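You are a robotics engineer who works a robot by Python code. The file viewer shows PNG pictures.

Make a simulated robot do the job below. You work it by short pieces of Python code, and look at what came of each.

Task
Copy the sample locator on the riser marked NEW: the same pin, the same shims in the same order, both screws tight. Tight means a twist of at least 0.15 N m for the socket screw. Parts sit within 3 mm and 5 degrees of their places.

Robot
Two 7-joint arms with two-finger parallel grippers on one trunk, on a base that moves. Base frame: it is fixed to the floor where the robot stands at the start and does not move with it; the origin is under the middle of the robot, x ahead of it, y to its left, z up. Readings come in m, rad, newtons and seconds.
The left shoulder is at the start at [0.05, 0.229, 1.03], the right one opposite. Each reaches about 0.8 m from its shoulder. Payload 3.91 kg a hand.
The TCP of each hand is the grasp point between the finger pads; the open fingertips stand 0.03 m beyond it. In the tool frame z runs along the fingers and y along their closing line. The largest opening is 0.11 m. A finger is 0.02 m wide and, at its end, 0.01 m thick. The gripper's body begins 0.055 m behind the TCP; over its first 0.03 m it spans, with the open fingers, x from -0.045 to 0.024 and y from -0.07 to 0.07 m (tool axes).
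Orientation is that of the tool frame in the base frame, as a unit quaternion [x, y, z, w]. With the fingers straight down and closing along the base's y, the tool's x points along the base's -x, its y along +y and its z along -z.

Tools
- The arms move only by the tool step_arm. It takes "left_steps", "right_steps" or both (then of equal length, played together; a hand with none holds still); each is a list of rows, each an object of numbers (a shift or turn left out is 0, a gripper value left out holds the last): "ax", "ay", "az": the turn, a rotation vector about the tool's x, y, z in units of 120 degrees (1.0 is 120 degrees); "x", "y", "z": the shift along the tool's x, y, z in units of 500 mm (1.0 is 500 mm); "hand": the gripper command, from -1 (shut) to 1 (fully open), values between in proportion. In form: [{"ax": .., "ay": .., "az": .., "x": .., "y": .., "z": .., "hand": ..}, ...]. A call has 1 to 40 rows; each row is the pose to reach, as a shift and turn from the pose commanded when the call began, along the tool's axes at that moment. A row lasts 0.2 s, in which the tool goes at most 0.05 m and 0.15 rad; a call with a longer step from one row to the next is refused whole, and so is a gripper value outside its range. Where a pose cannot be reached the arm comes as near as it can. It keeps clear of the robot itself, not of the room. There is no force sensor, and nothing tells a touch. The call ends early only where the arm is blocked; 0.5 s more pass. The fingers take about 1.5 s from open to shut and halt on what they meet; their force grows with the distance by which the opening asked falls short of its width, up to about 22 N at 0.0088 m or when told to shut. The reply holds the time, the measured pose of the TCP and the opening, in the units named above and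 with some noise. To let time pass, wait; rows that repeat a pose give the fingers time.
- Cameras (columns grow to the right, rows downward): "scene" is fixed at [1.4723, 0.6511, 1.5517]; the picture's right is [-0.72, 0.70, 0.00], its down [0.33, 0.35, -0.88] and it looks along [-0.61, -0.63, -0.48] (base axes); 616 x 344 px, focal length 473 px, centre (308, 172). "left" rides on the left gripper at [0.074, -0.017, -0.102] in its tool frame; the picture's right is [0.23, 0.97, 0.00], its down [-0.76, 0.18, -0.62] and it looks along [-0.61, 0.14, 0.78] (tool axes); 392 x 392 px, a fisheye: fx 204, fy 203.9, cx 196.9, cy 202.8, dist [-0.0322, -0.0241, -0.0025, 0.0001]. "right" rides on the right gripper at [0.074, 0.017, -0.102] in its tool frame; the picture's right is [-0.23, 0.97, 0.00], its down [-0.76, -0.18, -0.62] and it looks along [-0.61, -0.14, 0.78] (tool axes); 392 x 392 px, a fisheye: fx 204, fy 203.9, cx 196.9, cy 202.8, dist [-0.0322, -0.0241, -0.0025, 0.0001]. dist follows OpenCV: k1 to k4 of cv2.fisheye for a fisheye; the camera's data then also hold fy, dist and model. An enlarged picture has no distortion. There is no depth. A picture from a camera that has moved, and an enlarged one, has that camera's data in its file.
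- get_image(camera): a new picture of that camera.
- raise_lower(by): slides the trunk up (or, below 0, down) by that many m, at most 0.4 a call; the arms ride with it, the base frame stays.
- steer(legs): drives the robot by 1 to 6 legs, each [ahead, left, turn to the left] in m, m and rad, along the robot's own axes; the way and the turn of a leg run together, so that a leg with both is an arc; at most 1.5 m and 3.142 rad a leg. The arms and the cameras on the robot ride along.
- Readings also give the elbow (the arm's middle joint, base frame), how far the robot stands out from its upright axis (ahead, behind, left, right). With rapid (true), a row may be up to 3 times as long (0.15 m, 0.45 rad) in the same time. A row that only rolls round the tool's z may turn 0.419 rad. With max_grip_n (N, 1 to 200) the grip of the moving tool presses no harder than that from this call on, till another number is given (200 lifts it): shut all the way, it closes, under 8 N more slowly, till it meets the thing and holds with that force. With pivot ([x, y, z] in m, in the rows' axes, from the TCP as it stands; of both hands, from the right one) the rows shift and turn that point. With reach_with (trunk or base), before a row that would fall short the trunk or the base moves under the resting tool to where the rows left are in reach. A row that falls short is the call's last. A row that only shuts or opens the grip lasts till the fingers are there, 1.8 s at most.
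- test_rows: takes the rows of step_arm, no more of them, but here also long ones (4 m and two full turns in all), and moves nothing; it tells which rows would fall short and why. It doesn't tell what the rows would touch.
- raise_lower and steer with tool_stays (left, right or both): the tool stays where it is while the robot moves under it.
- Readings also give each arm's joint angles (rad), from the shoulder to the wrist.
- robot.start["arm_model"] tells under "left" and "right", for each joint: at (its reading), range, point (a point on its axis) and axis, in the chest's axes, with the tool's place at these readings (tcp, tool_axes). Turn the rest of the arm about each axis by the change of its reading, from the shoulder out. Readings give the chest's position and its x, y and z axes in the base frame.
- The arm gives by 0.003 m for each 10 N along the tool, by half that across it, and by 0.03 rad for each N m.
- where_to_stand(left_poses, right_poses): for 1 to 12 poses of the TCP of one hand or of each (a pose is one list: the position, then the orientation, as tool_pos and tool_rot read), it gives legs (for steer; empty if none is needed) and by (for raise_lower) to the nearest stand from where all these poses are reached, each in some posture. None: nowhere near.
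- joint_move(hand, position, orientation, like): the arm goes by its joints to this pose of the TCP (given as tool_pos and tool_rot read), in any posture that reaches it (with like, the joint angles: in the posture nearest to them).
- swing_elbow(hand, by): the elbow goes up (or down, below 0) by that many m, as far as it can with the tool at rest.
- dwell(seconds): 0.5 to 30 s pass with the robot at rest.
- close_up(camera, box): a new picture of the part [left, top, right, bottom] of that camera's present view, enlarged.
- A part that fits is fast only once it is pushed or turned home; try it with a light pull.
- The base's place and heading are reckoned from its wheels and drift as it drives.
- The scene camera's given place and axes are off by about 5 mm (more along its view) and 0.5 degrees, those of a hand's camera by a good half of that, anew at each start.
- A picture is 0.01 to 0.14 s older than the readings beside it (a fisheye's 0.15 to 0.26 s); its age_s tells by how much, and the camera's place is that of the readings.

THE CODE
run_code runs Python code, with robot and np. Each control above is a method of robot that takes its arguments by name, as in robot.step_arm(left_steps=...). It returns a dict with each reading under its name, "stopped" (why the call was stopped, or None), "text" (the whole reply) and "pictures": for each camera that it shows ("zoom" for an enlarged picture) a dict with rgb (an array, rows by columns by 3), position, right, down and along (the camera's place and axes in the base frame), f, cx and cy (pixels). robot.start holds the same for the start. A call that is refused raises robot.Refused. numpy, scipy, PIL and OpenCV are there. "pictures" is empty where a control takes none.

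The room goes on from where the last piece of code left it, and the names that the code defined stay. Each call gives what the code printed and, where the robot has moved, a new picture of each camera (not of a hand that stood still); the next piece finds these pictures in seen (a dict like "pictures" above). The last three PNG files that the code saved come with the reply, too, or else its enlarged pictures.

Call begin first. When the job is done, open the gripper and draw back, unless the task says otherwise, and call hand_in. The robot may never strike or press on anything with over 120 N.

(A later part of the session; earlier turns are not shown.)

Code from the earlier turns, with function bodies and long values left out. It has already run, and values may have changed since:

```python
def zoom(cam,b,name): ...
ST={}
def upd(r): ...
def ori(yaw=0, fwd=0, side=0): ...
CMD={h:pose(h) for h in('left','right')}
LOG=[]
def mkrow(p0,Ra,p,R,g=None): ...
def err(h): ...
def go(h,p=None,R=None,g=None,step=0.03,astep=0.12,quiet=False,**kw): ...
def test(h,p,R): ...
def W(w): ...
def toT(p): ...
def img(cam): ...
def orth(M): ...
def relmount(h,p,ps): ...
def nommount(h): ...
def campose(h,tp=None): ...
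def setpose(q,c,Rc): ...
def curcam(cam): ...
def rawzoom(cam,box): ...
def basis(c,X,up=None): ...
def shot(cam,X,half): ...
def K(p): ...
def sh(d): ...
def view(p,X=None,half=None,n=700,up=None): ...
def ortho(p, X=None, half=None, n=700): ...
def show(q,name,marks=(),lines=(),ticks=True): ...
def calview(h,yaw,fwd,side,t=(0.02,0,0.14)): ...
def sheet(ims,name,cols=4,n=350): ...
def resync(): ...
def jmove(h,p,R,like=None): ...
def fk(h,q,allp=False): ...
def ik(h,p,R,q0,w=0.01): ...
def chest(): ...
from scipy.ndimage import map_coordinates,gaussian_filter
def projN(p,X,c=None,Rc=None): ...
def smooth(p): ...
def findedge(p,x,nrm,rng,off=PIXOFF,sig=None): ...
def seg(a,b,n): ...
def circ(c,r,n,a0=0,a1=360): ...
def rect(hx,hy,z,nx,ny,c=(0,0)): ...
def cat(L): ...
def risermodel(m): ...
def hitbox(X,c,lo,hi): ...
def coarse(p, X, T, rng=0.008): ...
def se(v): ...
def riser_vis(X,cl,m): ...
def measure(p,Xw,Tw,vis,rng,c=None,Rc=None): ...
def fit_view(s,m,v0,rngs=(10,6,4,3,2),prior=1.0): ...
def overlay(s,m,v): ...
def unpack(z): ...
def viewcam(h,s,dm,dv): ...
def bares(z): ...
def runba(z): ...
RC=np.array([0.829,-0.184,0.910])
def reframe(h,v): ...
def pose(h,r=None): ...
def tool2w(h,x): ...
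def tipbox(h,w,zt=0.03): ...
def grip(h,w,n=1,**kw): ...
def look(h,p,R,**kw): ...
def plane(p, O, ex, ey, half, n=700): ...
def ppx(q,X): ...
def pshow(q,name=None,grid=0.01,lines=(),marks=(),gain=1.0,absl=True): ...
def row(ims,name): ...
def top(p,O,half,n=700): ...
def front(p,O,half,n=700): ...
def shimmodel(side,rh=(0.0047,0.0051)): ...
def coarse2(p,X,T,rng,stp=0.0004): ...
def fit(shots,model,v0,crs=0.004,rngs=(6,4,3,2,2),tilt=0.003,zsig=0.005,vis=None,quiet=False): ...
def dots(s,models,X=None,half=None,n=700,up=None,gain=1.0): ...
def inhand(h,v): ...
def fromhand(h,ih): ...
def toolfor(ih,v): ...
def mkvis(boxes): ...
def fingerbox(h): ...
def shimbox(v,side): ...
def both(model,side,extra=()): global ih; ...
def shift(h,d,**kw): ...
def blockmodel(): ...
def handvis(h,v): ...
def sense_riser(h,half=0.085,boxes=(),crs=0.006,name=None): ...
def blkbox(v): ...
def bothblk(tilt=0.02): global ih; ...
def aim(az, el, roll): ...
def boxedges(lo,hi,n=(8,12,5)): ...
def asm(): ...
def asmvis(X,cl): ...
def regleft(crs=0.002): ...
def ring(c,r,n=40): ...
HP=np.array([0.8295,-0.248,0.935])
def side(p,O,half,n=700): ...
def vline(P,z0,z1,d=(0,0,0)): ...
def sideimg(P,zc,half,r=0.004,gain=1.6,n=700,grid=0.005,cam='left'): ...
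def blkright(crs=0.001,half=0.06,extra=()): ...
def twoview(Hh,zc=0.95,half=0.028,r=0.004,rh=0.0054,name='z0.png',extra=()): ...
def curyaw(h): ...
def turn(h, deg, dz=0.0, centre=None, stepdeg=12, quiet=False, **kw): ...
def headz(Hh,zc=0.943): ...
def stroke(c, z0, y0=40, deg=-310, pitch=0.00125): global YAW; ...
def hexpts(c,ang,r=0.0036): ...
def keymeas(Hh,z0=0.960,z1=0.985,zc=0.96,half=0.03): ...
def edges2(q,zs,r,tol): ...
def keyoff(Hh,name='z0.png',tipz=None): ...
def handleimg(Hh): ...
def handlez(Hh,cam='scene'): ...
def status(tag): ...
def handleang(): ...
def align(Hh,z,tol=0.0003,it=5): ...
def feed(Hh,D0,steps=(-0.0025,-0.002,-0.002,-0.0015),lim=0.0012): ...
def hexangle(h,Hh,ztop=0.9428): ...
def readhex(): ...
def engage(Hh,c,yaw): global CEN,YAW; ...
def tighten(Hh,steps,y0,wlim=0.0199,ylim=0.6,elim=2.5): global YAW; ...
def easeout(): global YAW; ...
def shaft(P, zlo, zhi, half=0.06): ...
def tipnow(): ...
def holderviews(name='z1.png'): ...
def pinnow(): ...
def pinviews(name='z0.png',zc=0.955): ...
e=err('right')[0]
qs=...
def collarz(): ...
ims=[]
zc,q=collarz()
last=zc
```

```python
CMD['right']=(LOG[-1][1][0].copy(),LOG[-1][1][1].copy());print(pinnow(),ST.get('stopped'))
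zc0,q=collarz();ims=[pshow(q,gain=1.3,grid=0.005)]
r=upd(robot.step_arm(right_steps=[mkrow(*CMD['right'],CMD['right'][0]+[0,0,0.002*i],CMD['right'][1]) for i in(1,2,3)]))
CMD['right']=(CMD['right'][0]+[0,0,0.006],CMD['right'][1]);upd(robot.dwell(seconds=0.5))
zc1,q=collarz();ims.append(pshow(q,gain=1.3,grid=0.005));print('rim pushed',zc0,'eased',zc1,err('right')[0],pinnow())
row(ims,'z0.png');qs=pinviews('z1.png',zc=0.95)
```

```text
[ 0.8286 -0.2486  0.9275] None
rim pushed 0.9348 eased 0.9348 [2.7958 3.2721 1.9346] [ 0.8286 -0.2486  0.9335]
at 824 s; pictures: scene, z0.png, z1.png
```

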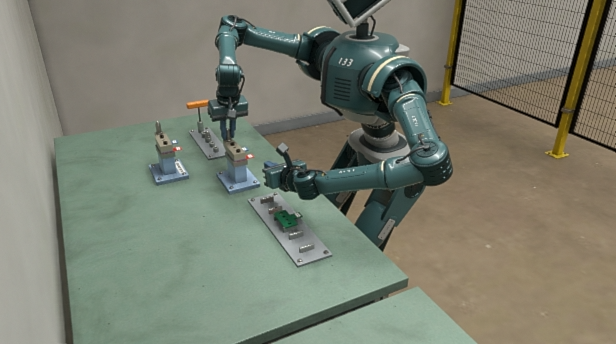

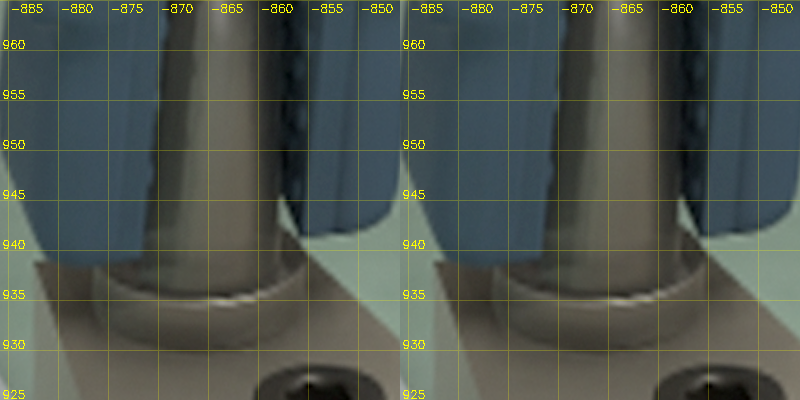

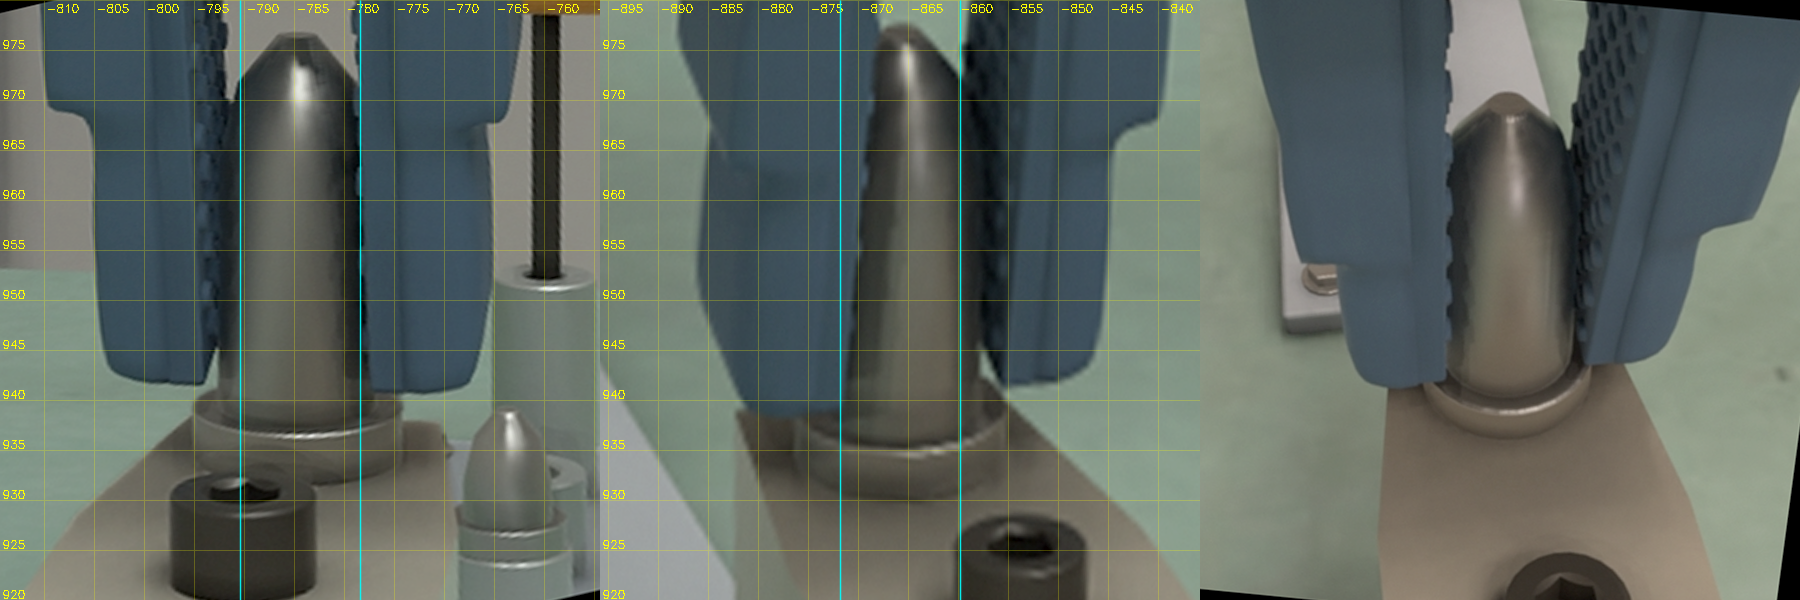

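```python
def rel(dz):
    n=int(np.ceil(abs(dz)/0.0015));p0,Ra=CMD['right']
    upd(robot.step_arm(right_steps=[mkrow(p0,Ra,p0+[0,0,dz*i/n],Ra) for i in range(1,n+1)]));CMD['right']=(p0+[0,0,dz],Ra);upd(robot.dwell(seconds=0.5))
    zc,q=collarz();print('dz',dz,'rim %.4f'%zc,'err',err('right')[0].round(1));return zc
rel(0.0035)
rel(-0.0065)
rel(0.004)
grip('right',0.045)
shift('right',[0,0.012,0.06],step=0.008)
zc,q=collarz();print('rim released',zc)
qs=pinviews('z1.png',zc=0.955)
```

```text
dz 0.0035 rim 0.9349 err [ 2.9  3.  -1.4]
dz -0.0065 rim 0.9349 err [2.8 3.3 5. ]
dz 0.004 rim 0.9349 err [2.9 3.2 1. ]
right width 0.0447
right at [ 0.8286 -0.2319  1.033 ] err mm [2.1 3.3 0.1] deg [0.07 0.08 0.05] w 0.0447 j [1.988, 0.253, -1.813, 1.55, -1.251, 1.705, -0.353]
rim released 0.9349
at 831 s; pictures: scene, right, z1.png
```

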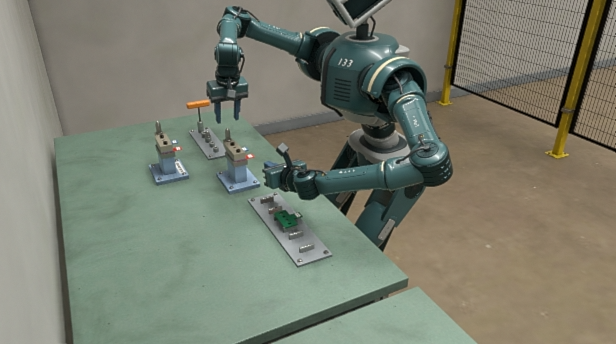

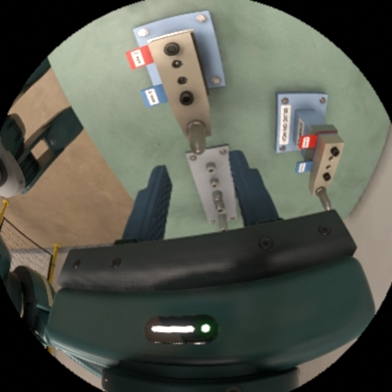

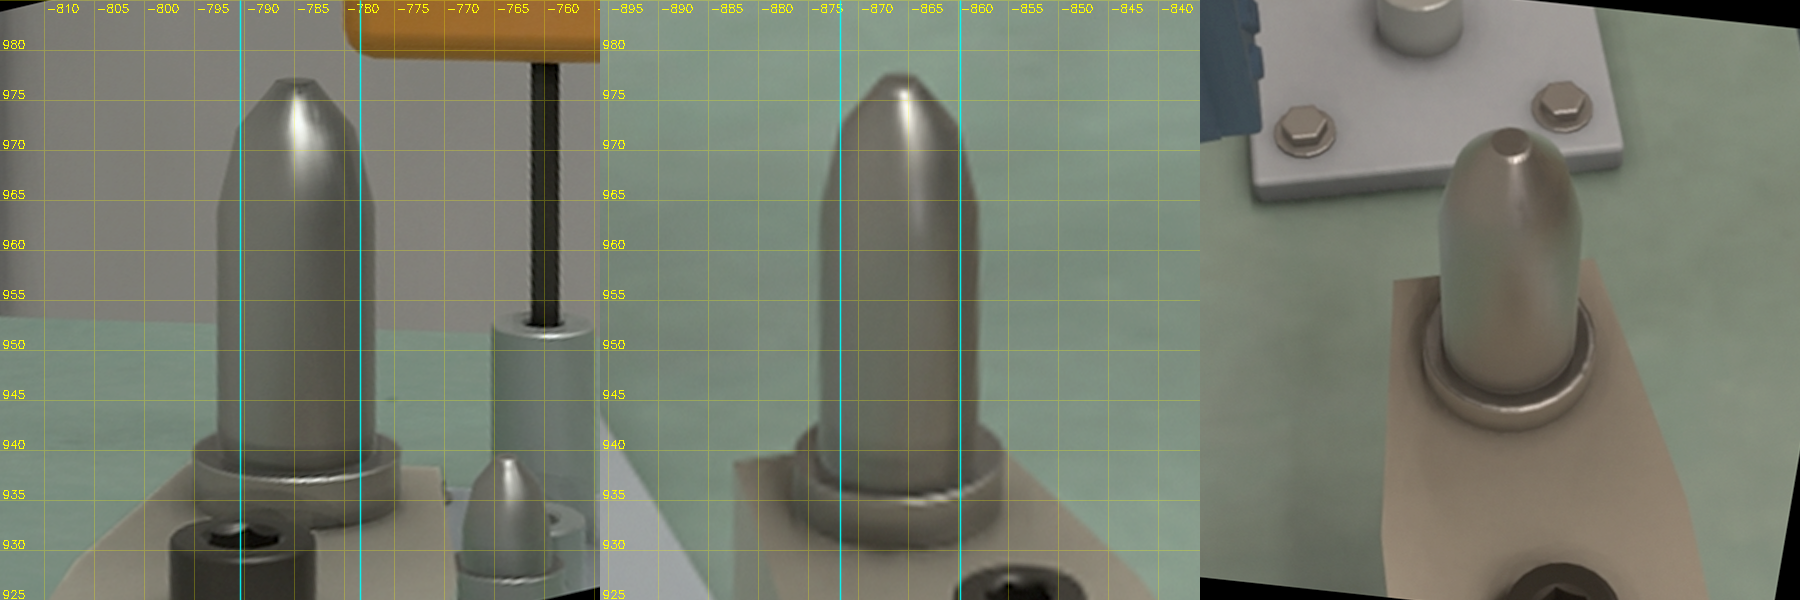

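```python
go('left',CMD['left'][0]+[0,0.06,0.10],step=0.02)
go('left',[0.76,0.12,1.10],ori(0),astep=0.1,g=1.0)
go('right',[0.83,-0.22,1.08],ori(-60),astep=0.12,g=1.0)
go('right',[0.83,-0.20,1.08],ori(0),astep=0.12);YAW=0
hx=readhex();print(hx)
SC=np.array([1.008,-0.333,0.910]);ims=[]
for C in(RC,SC):
    go('right',[CMD['right'][0][0],CMD['right'][0][1],1.08],quiet=True)
    go('right',C+[-0.09,-0.02,0.17],ori(0,35),quiet=True)
    look('right',C+[-0.09,-0.02,0.115],ori(0,35),step=0.015)
    s=shot('right',C+[0,-0.02,0.02],0.08);ims.append(dots(s,[],up=[0,0,1.],gain=1.15))
row(ims,'z1.png')
row([dots(shot('scene',C+[0,-0.02,0.02],0.06),[]) for C in(RC,SC)],'z2.png')
```

```text
left at [0.7772 0.0288 1.0311] err mm [-2.3  0.6  1.5] deg [ 0.07 -0.07 -0.01] w 0.0 j [1.218, 1.4, -1.379, 1.986, -0.257, 0.88, -1.573]
left at [0.76 0.12 1.1 ] err mm [-0.6 -0.2  1.1] deg [ 0.18  0.08 -0.36] w 0.1098 j [1.836, 1.108, -1.34, 1.967, -1.265, 1.955, -2.217]
right at [ 0.83 -0.22  1.08] err mm [2.6 3.5 1.2] deg [ 0.14 -0.08 -0.14] w 0.1098 j [1.953, 0.37, -1.623, 1.564, -1.215, 1.658, -0.895]
right at [ 0.83 -0.2   1.08] err mm [2.4 3.8 0.1] deg [0.24 0.1  0.08] w 0.1098 j [1.894, 0.307, -1.532, 1.511, -1.267, 1.719, -1.915]
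centre [ 828.61 -159.37  942.81] hex 38.1
centre [ 828.41 -211.56  942.81] hex 33.7
[np.float64(38.113428393154464), np.float64(33.73379204153892)]
right at [ 0.739 -0.204  1.025] err mm [ 3.9  4.5 -1.5] deg [ 0.13 -0.1  -0.11] w 0.1098 j [1.974, 0.363, -1.682, 2.304, -1.841, 1.564, -1.19]
right at [ 0.918 -0.353  1.025] err mm [ 2.9  3.1 -0.5] deg [ 0.07 -0.22 -0.25] w 0.1098 j [1.843, 0.806, -1.735, 1.904, -1.941, 1.271, -1.969]
at 854 s; pictures: scene, right, left, z0.png, z1.png, z2.png
```

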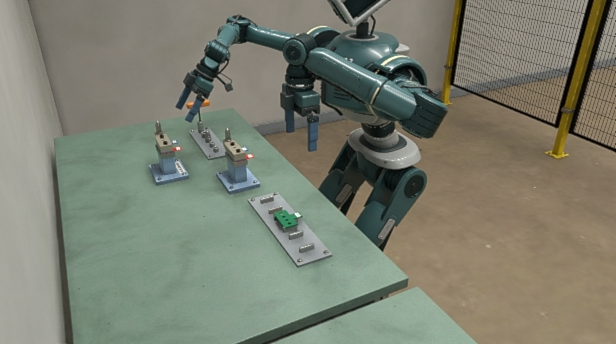

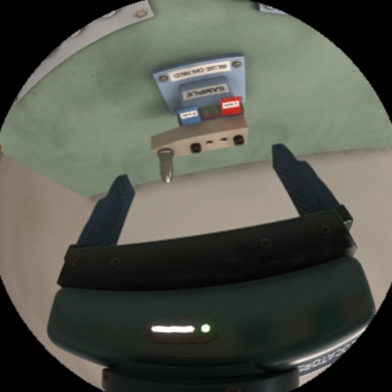

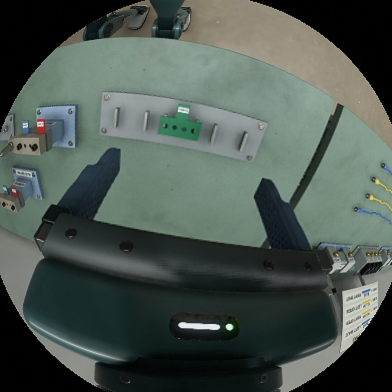

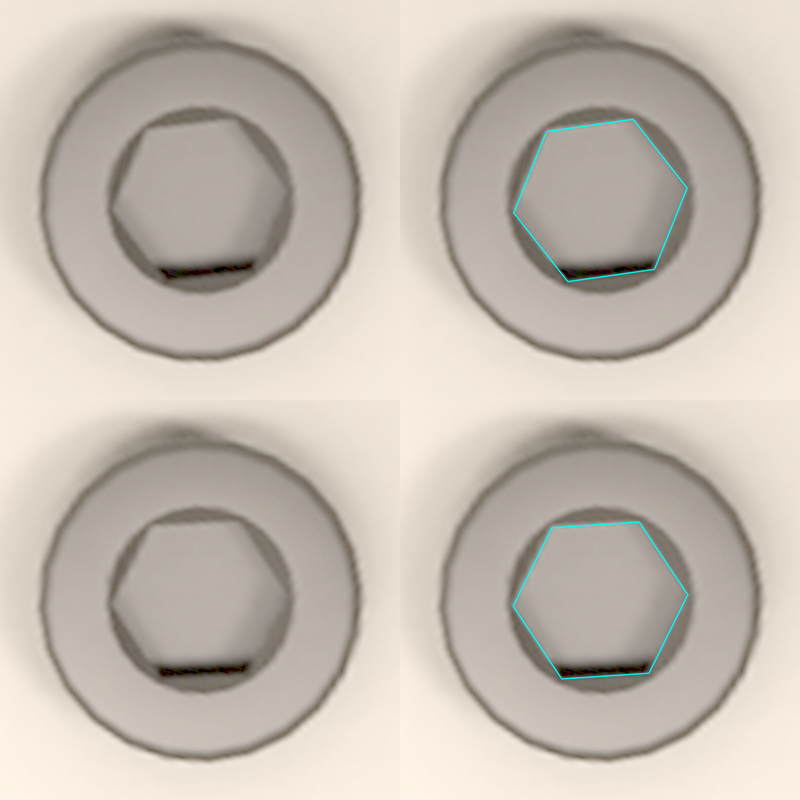

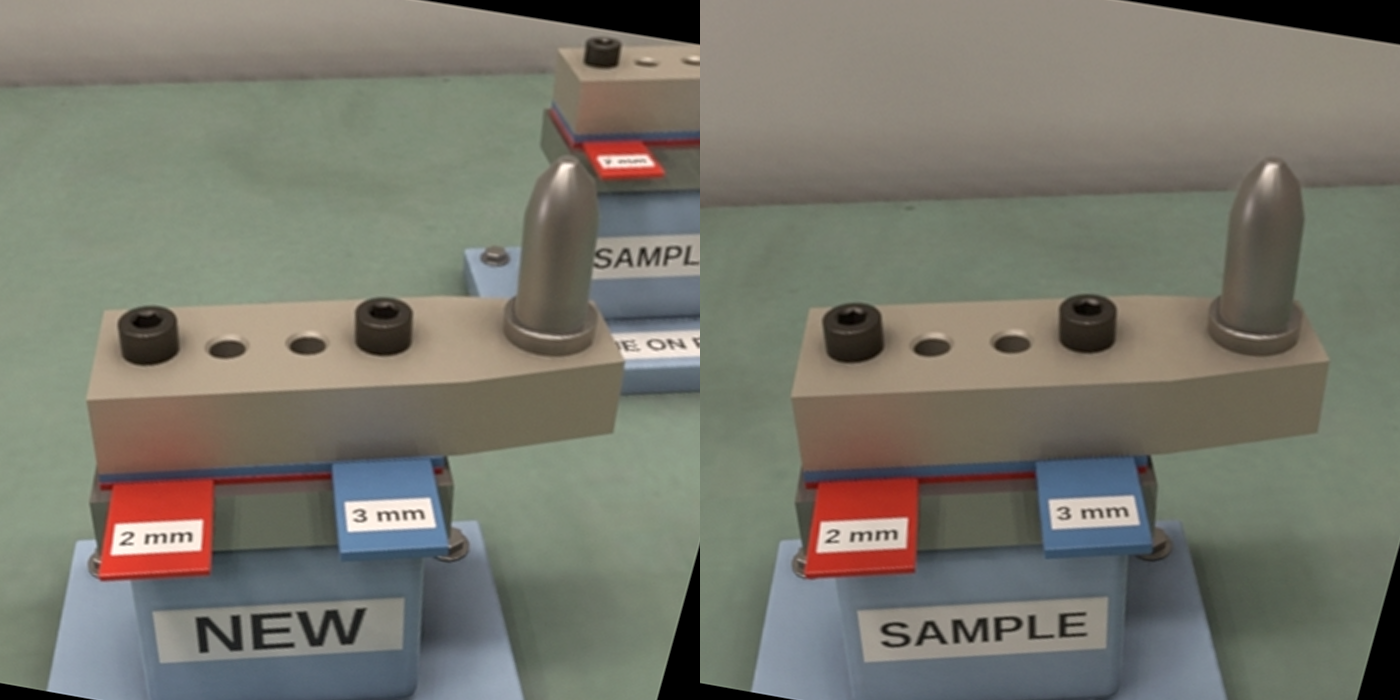

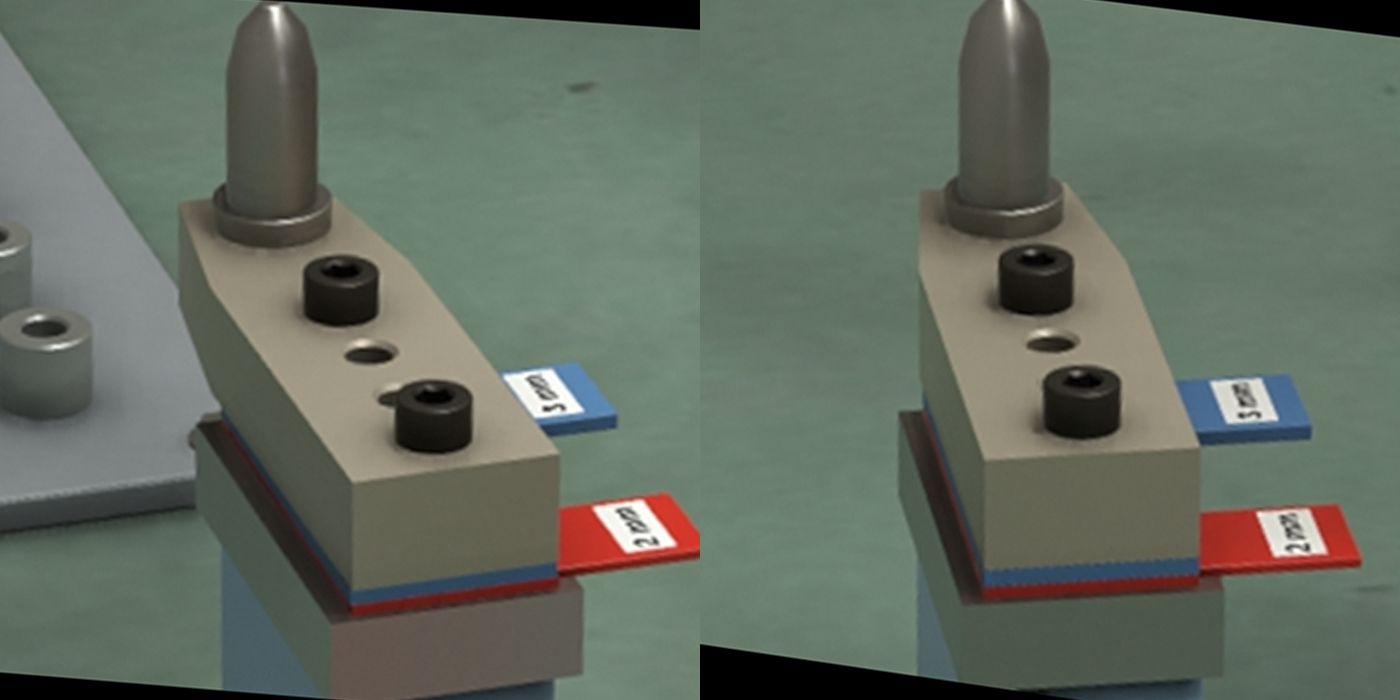

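```python
go('right',[0.88,-0.38,1.10],ori(0,15),step=0.02)
go('right',[0.74,-0.44,1.14],ori(0),step=0.025)
go('left',[0.74,0.12,1.14],ori(0),step=0.025)
upd(robot.dwell(seconds=2.0))
print(ST['left_grip_width'],ST['right_grip_width'])
zoom('scene',[130,90,345,275],'z0.png');zoom('scene',[165,92,265,165],'z1.png')
```

```text
right at [ 0.88 -0.38  1.1 ] err mm [3.3 3.4 1.5] deg [-0.06  0.21  0.27] w 0.1098 j [1.981, 0.787, -1.623, 1.695, -1.456, 1.614, -2.241]
right at [ 0.74 -0.44  1.14] err mm [3.  3.9 1. ] deg [-0.08 -0.06 -0.05] w 0.1098 j [2.14, 1.061, -1.548, 1.946, -1.101, 1.939, -2.169]
left at [0.74 0.12 1.14] err mm [-0.6 -0.2 -0.1] deg [ 0.08 -0.05 -0.25] w 0.1098 j [2.079, 1.11, -1.48, 1.953, -1.133, 1.981, -2.201]
0.1098 0.1098
at 860 s; pictures: scene, right, left, z0.png, z1.png
```

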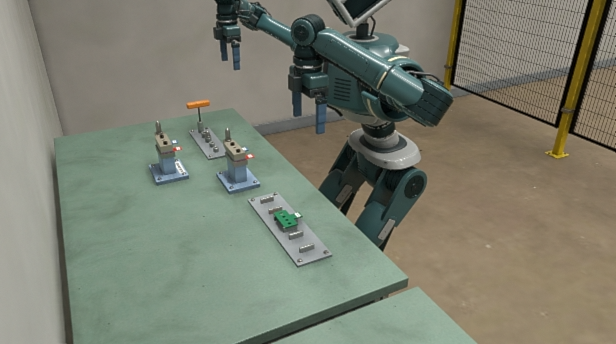

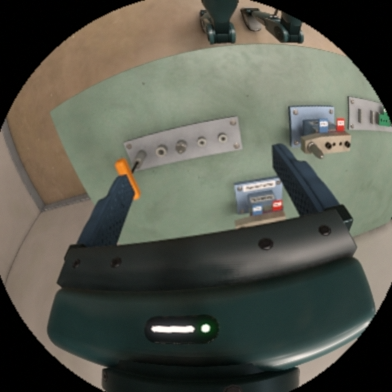

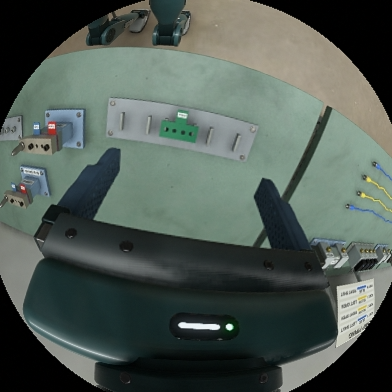

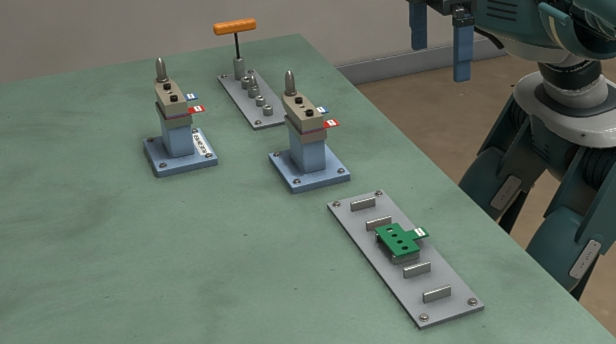

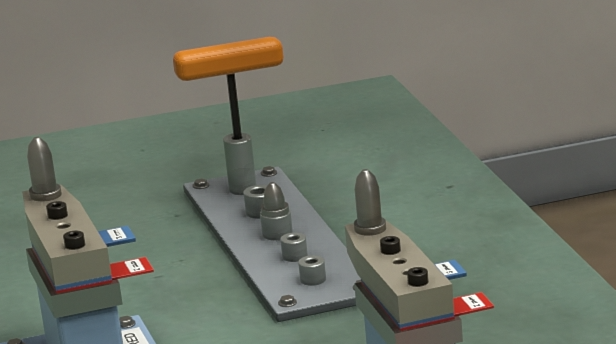

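Request:
hand_in()

```text
Handed in.
```

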